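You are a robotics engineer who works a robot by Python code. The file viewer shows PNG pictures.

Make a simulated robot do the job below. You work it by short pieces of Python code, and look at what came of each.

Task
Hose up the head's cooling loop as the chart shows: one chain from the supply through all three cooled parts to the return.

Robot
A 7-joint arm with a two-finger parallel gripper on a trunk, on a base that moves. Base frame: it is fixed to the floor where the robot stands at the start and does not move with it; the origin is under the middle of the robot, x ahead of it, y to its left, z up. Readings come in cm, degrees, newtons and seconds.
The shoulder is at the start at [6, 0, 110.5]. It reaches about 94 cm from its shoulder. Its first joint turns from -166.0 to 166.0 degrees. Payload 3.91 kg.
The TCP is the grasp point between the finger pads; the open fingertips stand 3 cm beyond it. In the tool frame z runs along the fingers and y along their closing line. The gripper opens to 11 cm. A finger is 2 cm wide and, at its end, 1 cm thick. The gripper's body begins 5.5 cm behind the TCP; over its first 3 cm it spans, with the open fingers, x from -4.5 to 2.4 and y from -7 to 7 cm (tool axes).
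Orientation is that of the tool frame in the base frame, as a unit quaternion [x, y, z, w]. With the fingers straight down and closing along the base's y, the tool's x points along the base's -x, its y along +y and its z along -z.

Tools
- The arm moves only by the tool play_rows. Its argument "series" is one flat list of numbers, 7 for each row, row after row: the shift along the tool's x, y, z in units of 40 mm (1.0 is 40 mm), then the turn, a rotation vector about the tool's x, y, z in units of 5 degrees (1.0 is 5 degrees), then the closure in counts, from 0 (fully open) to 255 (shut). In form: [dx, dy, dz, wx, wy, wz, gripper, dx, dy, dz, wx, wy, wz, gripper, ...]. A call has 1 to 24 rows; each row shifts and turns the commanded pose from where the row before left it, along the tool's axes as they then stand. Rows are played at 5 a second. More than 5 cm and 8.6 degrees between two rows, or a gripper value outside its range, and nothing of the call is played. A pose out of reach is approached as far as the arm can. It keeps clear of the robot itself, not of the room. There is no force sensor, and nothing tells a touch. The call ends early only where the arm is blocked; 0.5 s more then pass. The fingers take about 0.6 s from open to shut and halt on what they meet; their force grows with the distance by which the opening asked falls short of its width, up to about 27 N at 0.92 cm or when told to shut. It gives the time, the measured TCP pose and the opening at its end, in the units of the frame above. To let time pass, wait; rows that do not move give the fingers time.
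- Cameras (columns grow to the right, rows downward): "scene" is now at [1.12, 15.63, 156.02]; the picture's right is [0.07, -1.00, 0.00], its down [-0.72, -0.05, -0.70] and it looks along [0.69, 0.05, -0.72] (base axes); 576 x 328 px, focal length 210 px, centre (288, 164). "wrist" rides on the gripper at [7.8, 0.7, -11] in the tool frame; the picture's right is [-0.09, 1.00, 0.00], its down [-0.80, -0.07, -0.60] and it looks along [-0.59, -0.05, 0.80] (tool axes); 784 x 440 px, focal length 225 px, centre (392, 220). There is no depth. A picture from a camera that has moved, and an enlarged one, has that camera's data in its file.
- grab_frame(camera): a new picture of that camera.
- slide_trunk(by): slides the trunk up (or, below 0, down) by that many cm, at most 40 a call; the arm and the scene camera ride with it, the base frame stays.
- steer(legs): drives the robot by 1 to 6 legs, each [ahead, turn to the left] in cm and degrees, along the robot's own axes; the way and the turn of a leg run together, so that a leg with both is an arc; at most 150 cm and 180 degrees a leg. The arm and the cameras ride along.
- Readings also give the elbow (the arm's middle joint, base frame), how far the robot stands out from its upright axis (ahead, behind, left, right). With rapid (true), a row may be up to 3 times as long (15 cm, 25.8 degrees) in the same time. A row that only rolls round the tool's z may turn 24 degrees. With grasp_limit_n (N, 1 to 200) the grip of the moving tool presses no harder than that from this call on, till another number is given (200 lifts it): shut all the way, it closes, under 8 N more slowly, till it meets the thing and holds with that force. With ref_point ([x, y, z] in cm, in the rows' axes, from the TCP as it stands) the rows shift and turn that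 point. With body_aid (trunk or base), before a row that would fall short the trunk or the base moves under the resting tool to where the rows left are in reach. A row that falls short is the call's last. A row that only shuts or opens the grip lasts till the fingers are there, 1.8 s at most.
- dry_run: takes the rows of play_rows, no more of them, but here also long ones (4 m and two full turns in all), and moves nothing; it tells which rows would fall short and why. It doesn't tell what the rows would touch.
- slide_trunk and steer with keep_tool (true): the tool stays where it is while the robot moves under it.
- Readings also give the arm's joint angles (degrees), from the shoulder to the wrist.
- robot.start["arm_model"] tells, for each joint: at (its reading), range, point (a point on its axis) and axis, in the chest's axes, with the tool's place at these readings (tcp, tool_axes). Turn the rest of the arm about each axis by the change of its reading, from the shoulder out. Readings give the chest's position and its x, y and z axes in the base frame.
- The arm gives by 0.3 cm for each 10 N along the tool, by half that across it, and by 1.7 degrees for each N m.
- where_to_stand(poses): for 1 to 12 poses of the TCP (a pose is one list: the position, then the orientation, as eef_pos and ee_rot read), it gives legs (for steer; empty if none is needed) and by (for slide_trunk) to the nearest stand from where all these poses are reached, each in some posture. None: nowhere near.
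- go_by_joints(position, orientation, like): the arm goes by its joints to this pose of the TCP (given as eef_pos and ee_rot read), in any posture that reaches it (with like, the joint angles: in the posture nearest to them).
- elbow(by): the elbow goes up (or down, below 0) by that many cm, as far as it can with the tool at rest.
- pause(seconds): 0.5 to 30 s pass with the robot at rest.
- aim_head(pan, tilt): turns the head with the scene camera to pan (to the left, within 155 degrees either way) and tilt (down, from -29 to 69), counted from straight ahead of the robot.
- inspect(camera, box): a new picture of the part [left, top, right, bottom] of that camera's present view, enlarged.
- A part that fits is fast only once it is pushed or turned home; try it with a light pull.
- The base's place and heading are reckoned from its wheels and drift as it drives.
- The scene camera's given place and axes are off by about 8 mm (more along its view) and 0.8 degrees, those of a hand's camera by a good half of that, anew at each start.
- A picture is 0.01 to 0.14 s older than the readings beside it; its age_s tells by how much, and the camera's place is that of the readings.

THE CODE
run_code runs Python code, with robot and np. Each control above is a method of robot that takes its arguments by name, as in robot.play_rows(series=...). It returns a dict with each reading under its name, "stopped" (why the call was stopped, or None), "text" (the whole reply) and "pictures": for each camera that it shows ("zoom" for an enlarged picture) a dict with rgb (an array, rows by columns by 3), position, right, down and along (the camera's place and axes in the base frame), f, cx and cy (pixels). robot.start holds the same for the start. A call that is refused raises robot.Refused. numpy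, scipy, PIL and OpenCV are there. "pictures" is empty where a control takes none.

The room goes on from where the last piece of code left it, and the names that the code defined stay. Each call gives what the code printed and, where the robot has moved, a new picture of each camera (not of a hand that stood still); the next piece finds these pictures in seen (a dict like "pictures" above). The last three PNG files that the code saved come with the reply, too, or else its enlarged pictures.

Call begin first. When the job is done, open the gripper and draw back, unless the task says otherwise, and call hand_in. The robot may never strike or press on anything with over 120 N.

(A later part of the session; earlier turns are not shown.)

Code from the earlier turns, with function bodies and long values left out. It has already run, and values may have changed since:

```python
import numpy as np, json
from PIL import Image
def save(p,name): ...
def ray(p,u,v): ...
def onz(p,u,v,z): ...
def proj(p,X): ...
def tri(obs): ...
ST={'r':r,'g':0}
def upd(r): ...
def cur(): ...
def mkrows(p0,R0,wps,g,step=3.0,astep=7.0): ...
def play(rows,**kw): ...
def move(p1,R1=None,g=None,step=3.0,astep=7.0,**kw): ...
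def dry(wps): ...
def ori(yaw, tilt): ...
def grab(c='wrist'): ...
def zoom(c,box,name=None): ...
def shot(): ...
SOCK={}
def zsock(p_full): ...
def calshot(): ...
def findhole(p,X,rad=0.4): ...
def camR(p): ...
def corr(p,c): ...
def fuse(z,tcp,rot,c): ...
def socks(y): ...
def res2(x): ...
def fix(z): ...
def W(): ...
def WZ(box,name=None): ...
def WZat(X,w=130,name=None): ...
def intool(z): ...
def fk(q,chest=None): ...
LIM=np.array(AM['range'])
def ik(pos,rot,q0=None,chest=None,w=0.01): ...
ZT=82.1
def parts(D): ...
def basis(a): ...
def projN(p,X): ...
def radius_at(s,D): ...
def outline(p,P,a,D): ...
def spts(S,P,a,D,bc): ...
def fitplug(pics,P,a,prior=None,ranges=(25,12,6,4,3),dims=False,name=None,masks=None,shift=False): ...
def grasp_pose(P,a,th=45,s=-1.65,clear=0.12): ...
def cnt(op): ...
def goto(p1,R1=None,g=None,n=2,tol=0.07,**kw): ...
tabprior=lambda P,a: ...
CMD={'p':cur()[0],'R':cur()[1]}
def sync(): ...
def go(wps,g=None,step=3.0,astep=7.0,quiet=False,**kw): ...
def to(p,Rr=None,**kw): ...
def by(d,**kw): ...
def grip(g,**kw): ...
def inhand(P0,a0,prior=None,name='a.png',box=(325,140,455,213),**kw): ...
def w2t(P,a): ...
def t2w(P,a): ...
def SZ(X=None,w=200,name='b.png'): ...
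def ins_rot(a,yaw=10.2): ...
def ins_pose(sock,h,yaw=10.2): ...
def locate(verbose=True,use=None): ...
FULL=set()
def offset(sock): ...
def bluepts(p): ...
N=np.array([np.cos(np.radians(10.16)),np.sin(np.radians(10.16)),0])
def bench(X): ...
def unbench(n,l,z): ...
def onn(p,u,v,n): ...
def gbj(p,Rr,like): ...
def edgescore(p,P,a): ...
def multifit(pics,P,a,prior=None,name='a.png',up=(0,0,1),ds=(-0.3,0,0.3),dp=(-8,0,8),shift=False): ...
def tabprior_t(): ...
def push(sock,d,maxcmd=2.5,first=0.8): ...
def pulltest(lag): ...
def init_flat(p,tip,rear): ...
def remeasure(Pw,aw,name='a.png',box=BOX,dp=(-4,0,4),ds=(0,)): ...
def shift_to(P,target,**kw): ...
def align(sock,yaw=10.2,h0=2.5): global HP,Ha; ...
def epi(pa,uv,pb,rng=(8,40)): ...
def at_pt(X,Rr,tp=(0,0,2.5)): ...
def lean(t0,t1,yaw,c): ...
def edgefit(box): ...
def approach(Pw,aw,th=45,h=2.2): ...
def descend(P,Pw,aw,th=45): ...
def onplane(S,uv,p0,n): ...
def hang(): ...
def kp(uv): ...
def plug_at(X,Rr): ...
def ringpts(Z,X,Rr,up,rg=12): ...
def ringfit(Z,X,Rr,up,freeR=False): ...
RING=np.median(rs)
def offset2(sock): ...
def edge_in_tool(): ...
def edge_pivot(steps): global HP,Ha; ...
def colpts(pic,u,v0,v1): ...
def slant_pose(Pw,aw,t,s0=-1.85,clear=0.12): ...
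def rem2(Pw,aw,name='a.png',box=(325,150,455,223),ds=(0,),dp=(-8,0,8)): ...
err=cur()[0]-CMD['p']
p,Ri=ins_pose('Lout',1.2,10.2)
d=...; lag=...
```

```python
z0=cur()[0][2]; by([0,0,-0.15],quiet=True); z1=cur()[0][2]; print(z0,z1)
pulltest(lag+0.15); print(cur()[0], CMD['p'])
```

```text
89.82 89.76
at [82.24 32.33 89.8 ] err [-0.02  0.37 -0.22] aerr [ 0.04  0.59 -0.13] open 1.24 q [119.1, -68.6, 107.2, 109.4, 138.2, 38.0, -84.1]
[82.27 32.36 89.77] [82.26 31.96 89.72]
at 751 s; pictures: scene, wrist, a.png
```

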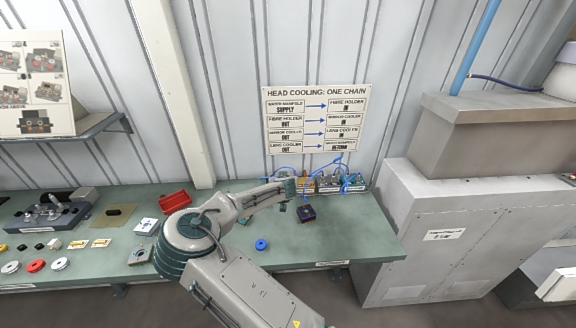

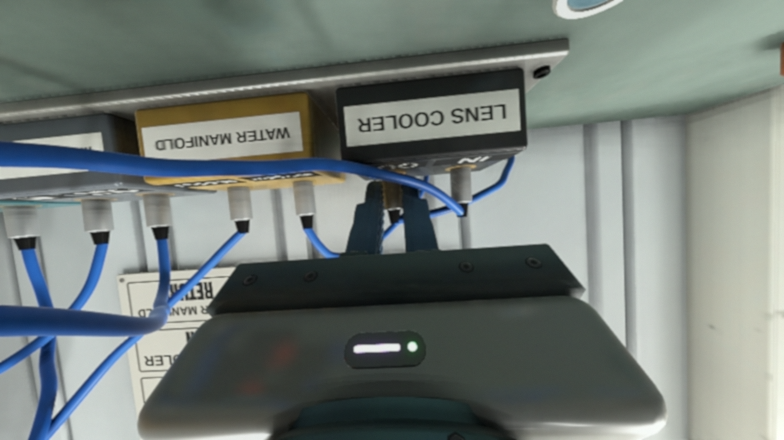

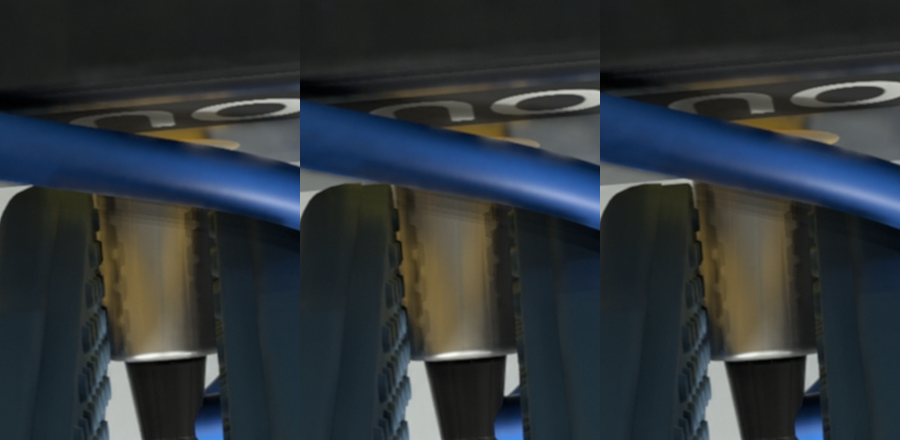

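```python
grip(cnt(2.3)); FULL.add('Lout')
by(-N*1.2+[0,0,2.5],step=0.5)
by(-N*1.0+[0,0,3.0],step=0.7)
Zc=WZ([300,50,510,168],'a.png')
```

```text
opening 2.25
at [81.   32.03 92.27] err [-0.08  0.28  0.05] aerr [ 0.26 -0.06 -0.18] open 2.25 q [117.0, -65.4, 105.4, 111.9, 136.1, 37.7, -84.4]
at [80.22 31.94 95.27] err [0.12 0.36 0.05] aerr [ 0.3  -0.05 -0.02] open 2.25 q [115.2, -61.5, 103.2, 113.2, 131.2, 36.9, -82.9]
at 755 s; pictures: scene, wrist, a.png
```

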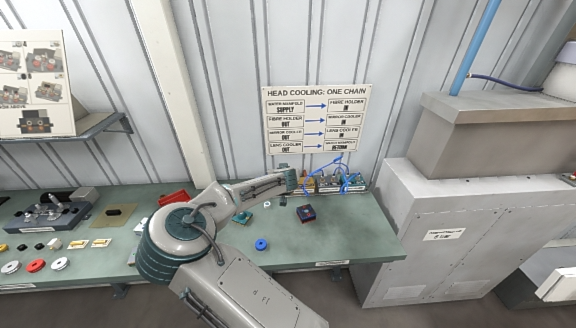

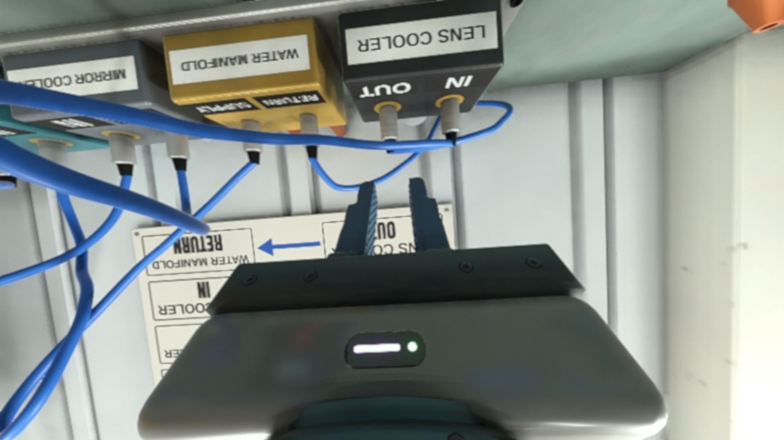

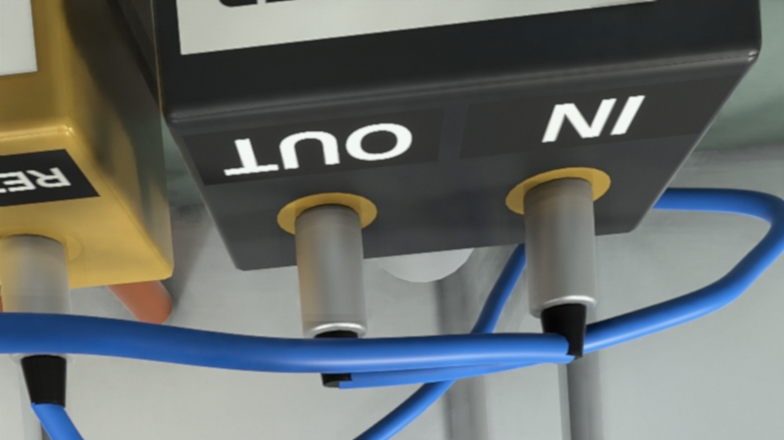

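```python
by(-N*1.5+[0,0,8],step=1.0)
to(unbench(-20,34,104),step=1.5)
to(unbench(-20,19,104),ori(10.2,42),step=1.5,astep=4)
ims=[];Zs={}
for n in ['Lin','Lout','Ret','Sup','Mout','Min','Fin','Fout']:
    Z=WZat(SOCK[n]+[0,0,1.2],78,'c.png'); Zs[n]=Z; ims.append(np.rot90(Z['rgb'][:,212:572],2))
Image.fromarray(np.vstack([np.hstack(ims[:4]),np.hstack(ims[4:])])).save('a.png')
```

```text
at [ 78.65  31.56 103.44] err [0.03 0.25 0.22] aerr [ 0.2  -0.06 -0.08] open 2.25 q [110.8, -49.2, 99.0, 112.6, 114.4, 31.0, -76.0]
at [ 64.56  29.88 103.94] err [-0.06  0.27 -0.06] aerr [ 0.2  -0.06 -0.08] open 2.25 q [83.2, -45.6, 80.6, 135.7, 117.7, 30.0, -83.0]
at [ 67.38  15.07 103.94] err [ 0.12  0.22 -0.06] aerr [ 0.6  -0.1   0.11] open 2.25 q [104.5, -28.2, 81.2, 129.9, 82.8, 36.7, -77.2]
at 762 s; pictures: scene, wrist, c.png, a.png
```

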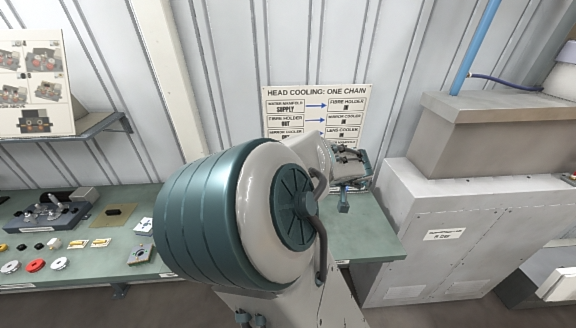

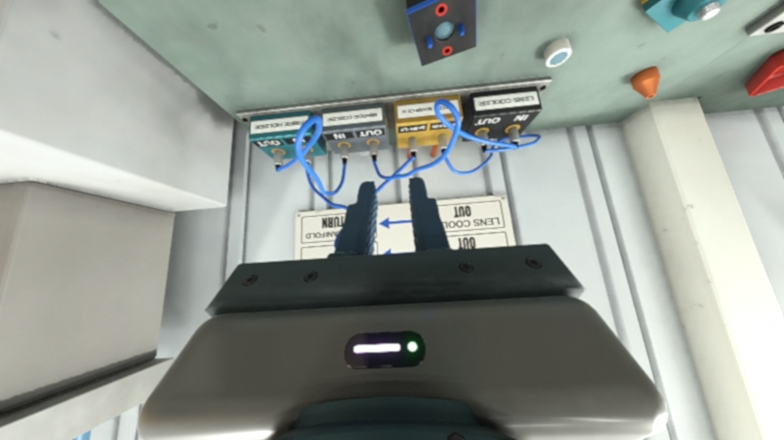

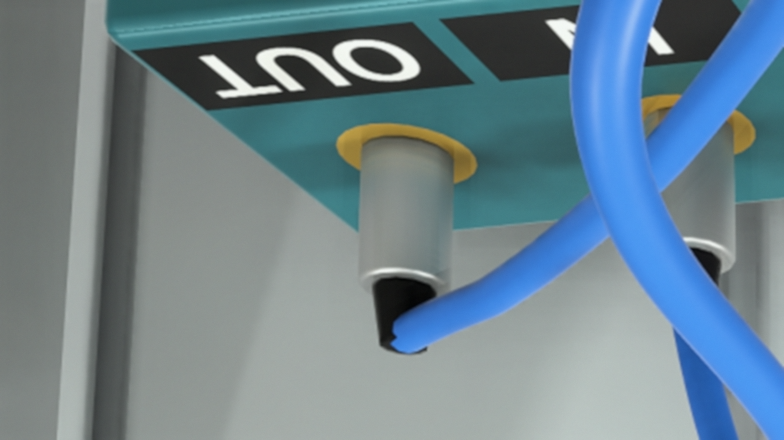

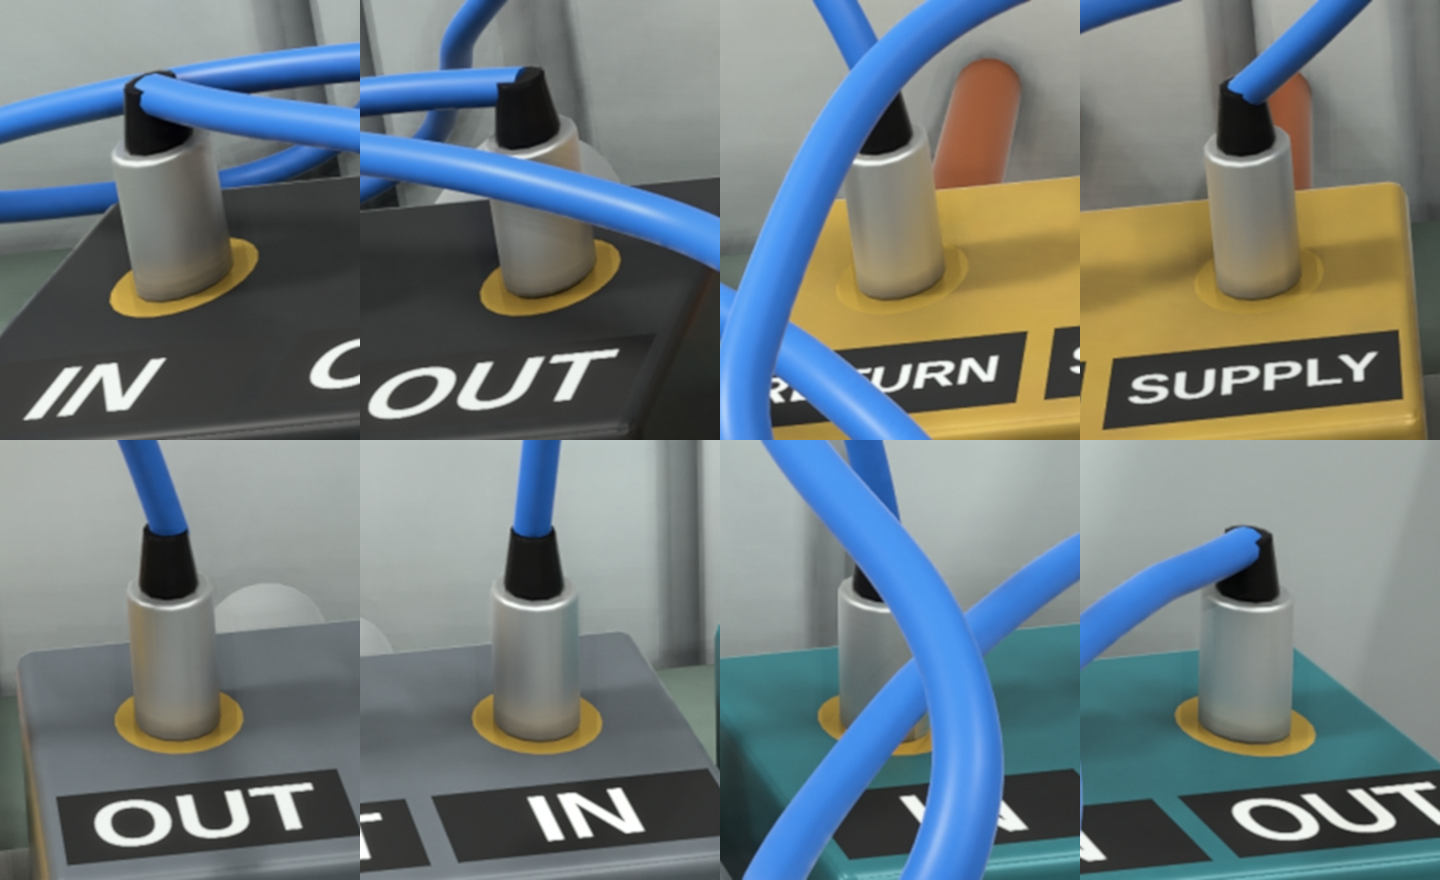

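```python
up=np.array([0,0,1.])
def seat(Z,n):
    X,_=ringfit(Z,SOCK[n],RING,up)
    P,a,_=fitplug([Z],X,-up,ranges=(8,4,3),name='c.png')
    o=Z['position']; dv=P-o; hv=np.array([dv[0],dv[1],0]); k=((X-o)@hv)/(hv@hv)
    return (o+k*dv)[2]-X[2]
for n in Zs:
    try: print(n,'gap %.3f'%seat(Zs[n],n))
    except Exception as e: print(n,e)
for n in ['Lin','Lout']:
    try: print('close',n,'gap %.3f'%seat(Zc,n))
    except Exception as e: print(n,e)
Image.fromarray(Zc['rgb'][130:400,240:640]).resize((1200,810),Image.LANCZOS).save('a.png')
```

```text
Lin gap -0.051
Lout gap 0.010
Ret gap -0.062
Sup gap -0.060
Mout gap -0.002
Min gap -0.017
Fin gap -0.048
Fout gap -0.033
close Lin gap -0.043
close Lout gap -0.026
at 762 s; pictures: c.png, a.png
```

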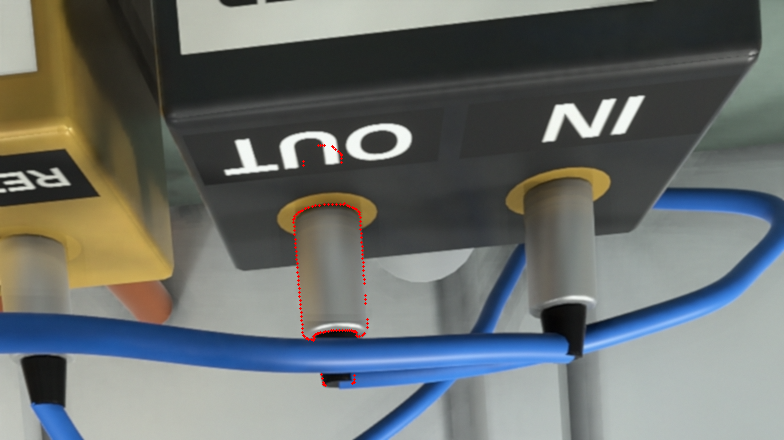

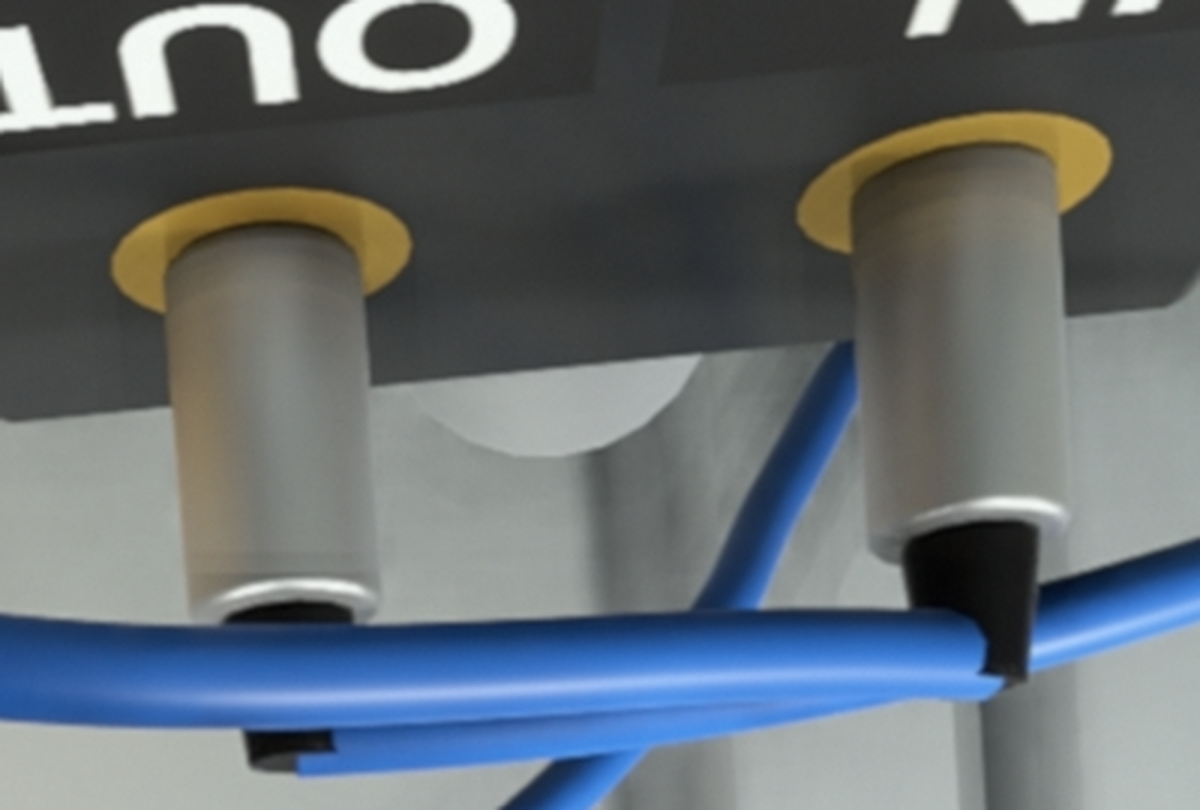

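```python
to(unbench(-36,19,108),ori(10.2,42),step=2)
grip(0)
to(unbench(-40,0,108),ori(10.2,30),step=2,astep=4)
upd(robot.pause(seconds=3))
r=robot.inspect(camera='scene',box=[225,80,425,205]); print(ST['r']['elbow'])
Image.fromarray(r['pictures']['zoom']['rgb']).resize((1152,656),Image.LANCZOS).save('a.png')
S0=robot.start['pictures']['scene']; S1=grab('scene')
# top-down comparison of the bench, start against now
gx,gy=np.meshgrid(np.arange(95,40,-0.1),np.arange(95,-10,-0.1),indexing='ij'); G=np.stack([gx.ravel(),gy.ravel(),np.full(gx.size,ZT+1)],1)
import cv2
outs=[]
for S in (S0,S1):
    q=projN(S,G).astype(np.float32); outs.append(cv2.remap(np.asarray(S['rgb']),q[:,0].reshape(gx.shape)-.5,q[:,1].reshape(gx.shape)-.5,cv2.INTER_CUBIC))
Image.fromarray(np.vstack(outs)).save('b.png')
```

```text
at [ 51.47  12.36 108.01] err [-0.04  0.33  0.01] aerr [ 0.61 -0.2   0.11] open 2.25 q [78.5, -45.6, 36.4, 146.7, 69.1, 57.5, -76.3]
opening 10.97
at [ 50.77  -7.21 107.87] err [-0.16  0.17 -0.13] aerr [ 0.38 -0.24 -0.  ] open 10.97 q [95.5, -16.3, 33.3, 130.6, 44.1, 56.1, -84.7]
[22.26, 18.31, 138.31]
at 770 s; pictures: scene, wrist, a.png, b.png
```

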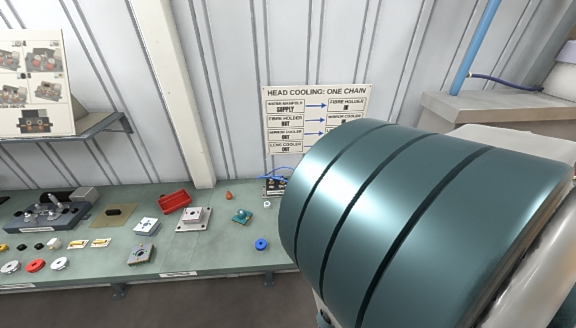

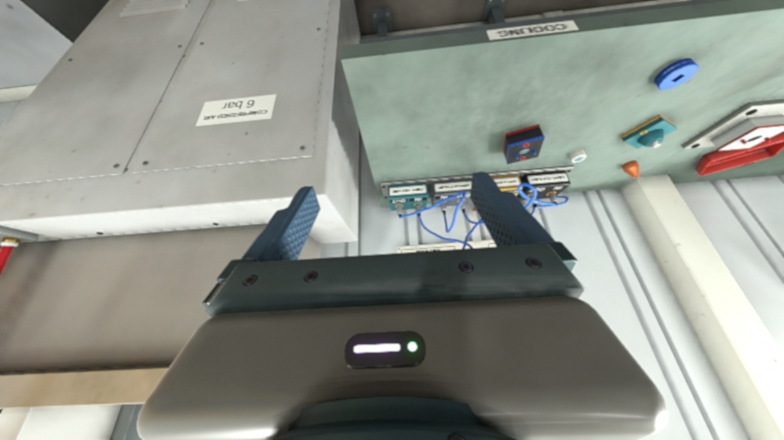

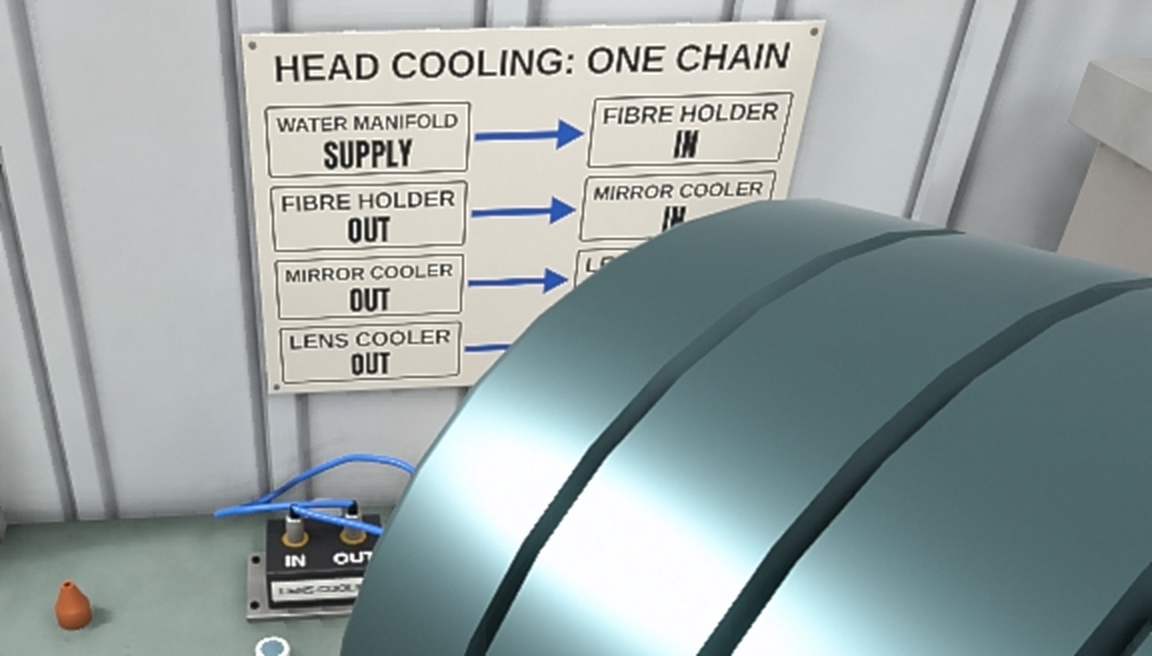

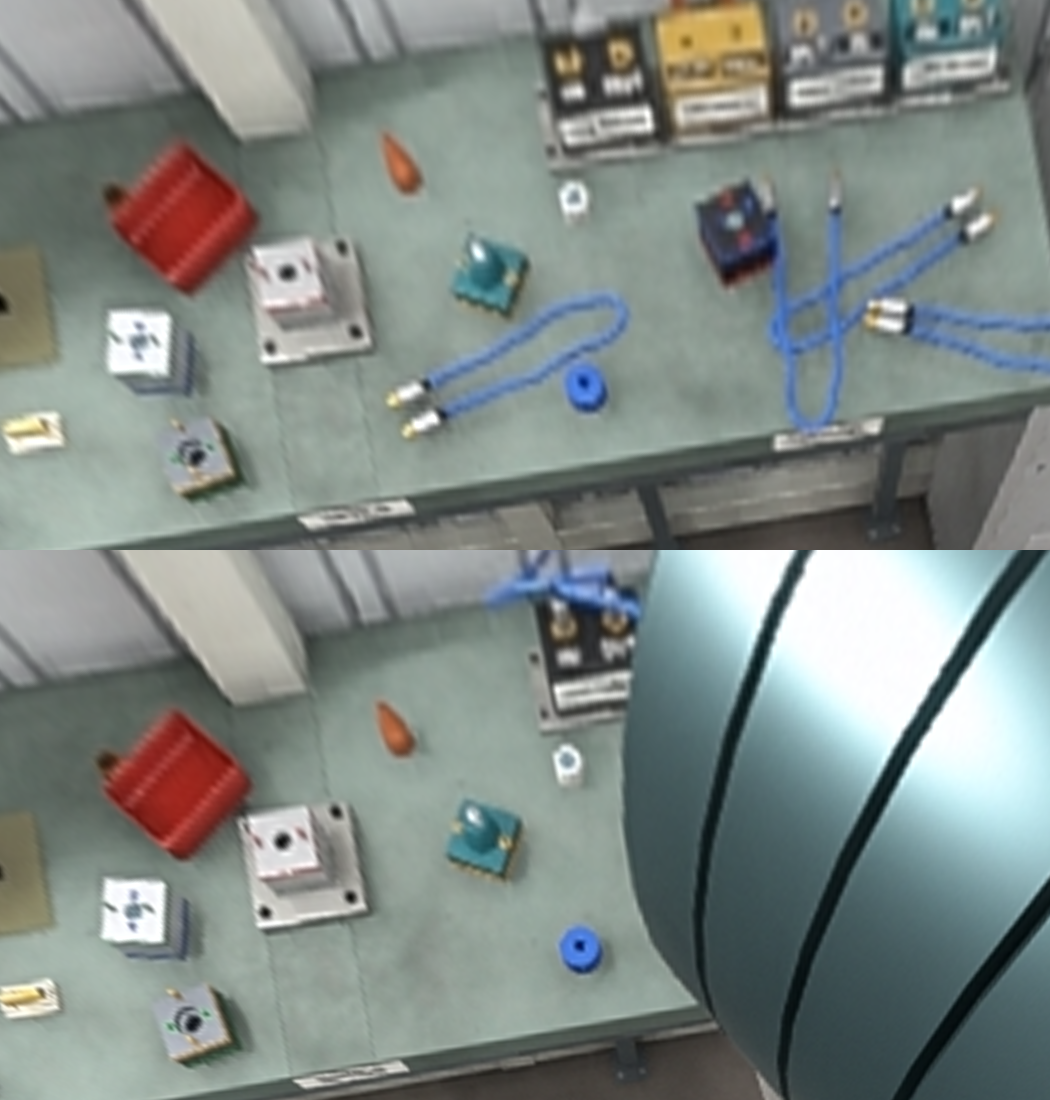

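```python
to(unbench(-34,19,108),ori(10.2,62),step=2,astep=4)
Z=WZat(unbench(0,21,91),290,'a.png'); Image.fromarray(np.rot90(Z['rgb'],2)).resize((1568,880),Image.LANCZOS).save('a.png')
```

```text
at [ 52.4    4.18 108.03] err [-1.08 -8.2   0.03] aerr [-2.13 13.57  0.3 ] open 10.97 q [82.8, -31.8, 29.7, 146.7, 73.7, 53.9, -96.0]
at 772 s; pictures: scene, wrist, a.png
```

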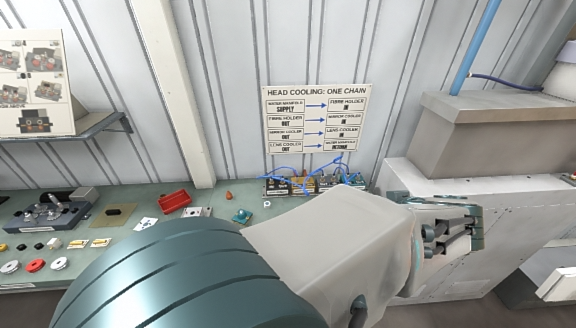

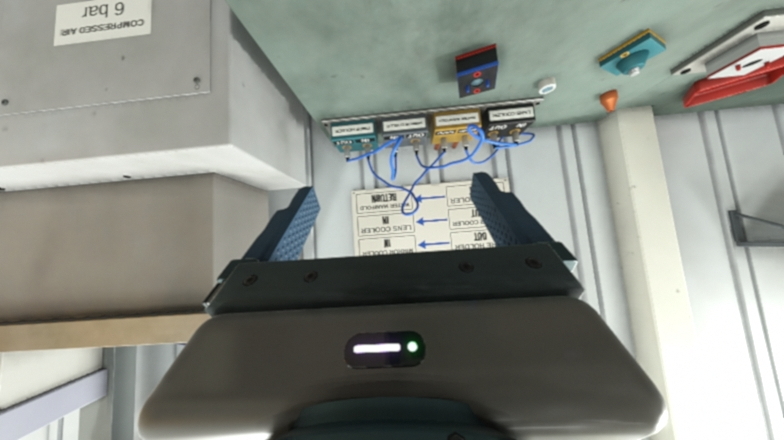

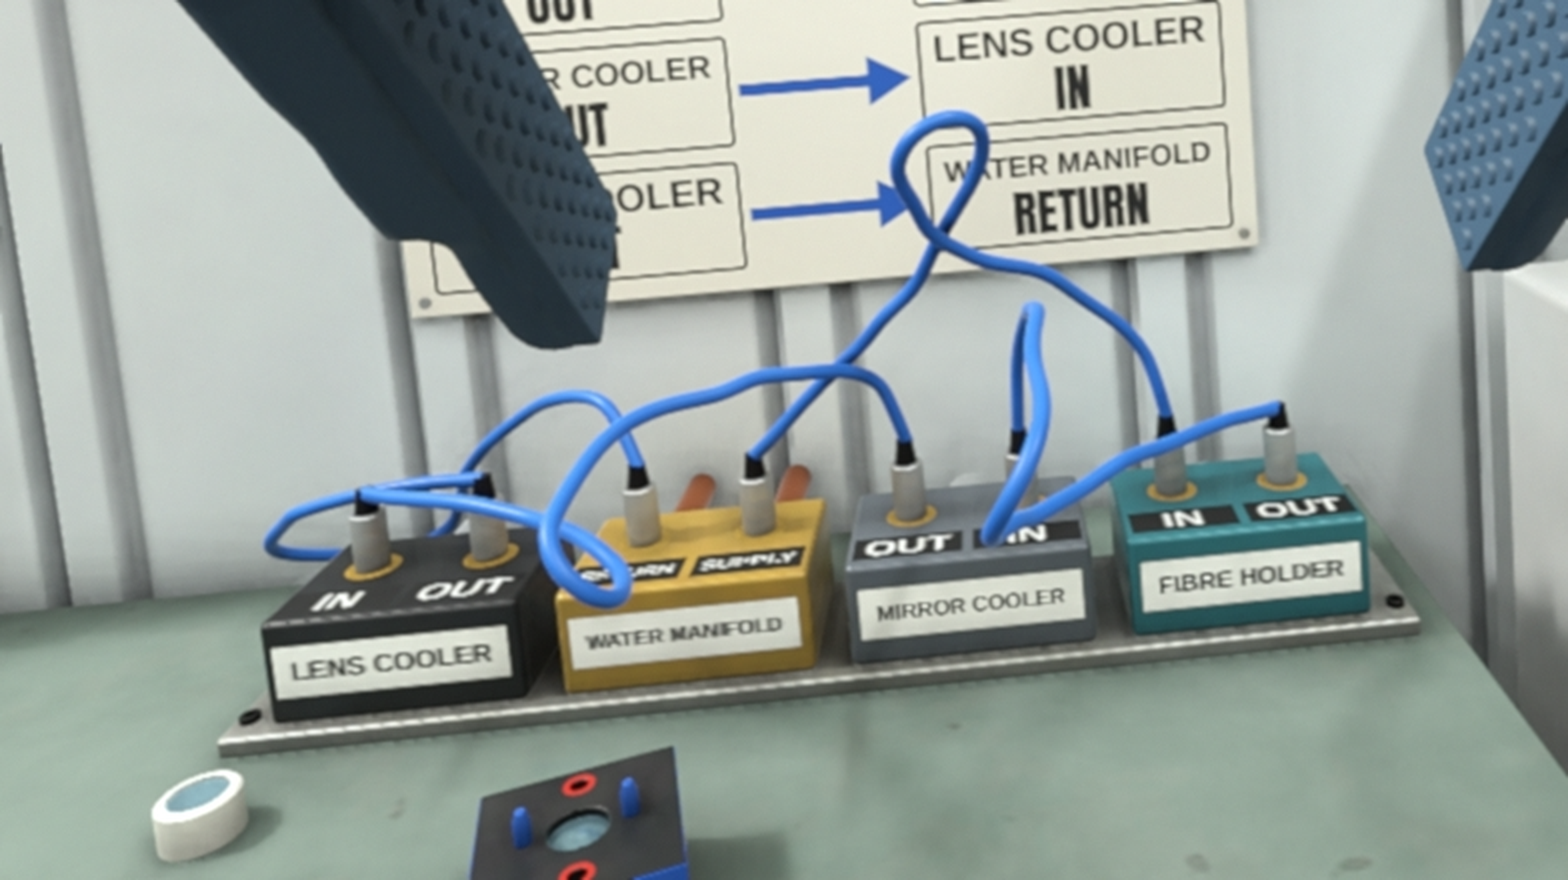

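```python
print(ST['r']['text']); print(LIM[3]); sync()
r=upd(robot.pause(seconds=1)); print(r['eef_pos'],r['opening'],bench(np.array(r['eef_pos'])))
```

```text
time: 771.9
eef_pos: [52.4, 4.18, 108.03]
ee_rot: [-0.082, 0.909, 0.04, 0.407]
opening: 10.97
joint angles: [82.8, -31.8, 29.7, 146.7, 73.7, 53.9, -96.0]
elbow: [17.11, 27.29, 134.47]
out of reach, approached as far as the arm can: row 6 (row 6: joint 4 at its end (1 is at the shoulder); short by 0.6 cm and 1.0 degrees)
joints allow a turn about the tool's z of: [270.0, -70.0]
trunk travel left (down, up): [-45.0, 16.0]
robot x, y, heading: [14.75, 9.07, 10.7]
stands out: [38.8, 25.3, 25.8, 25.8]
chest position: [14.89, 9.2, 100.49]
chest axes: [[0.9822, 0.1878, 0.0], [-0.1878, 0.9822, -0.0002], [-0.0001, 0.0002, 1.0]]
head pan, tilt: [-5.0, 35.9]
[  2. 147.]
[52.41, 4.15, 108.03] 10.97 [-36.51  11.09 108.03]
at 773 s; pictures: scene, wrist
```

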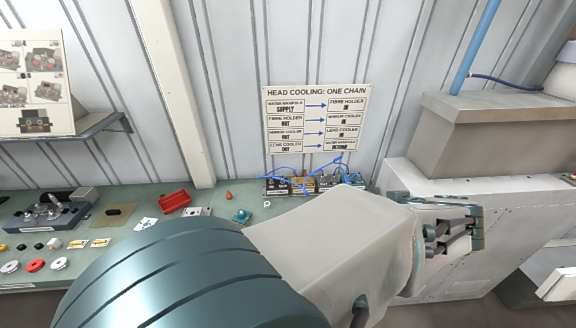

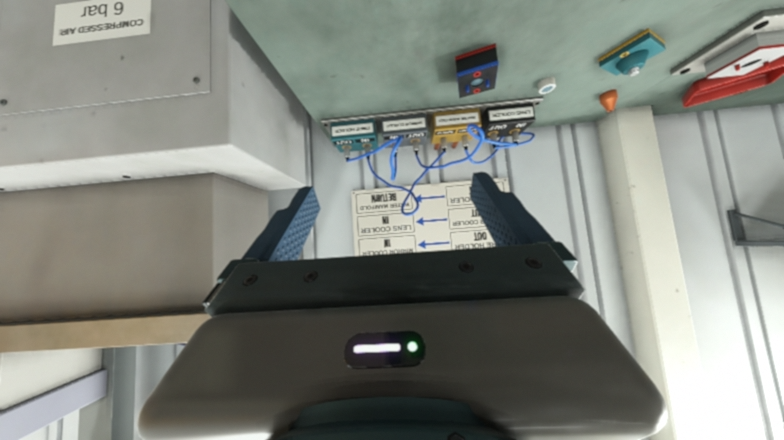

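Request:
hand_in()

```text
Handed in.
```

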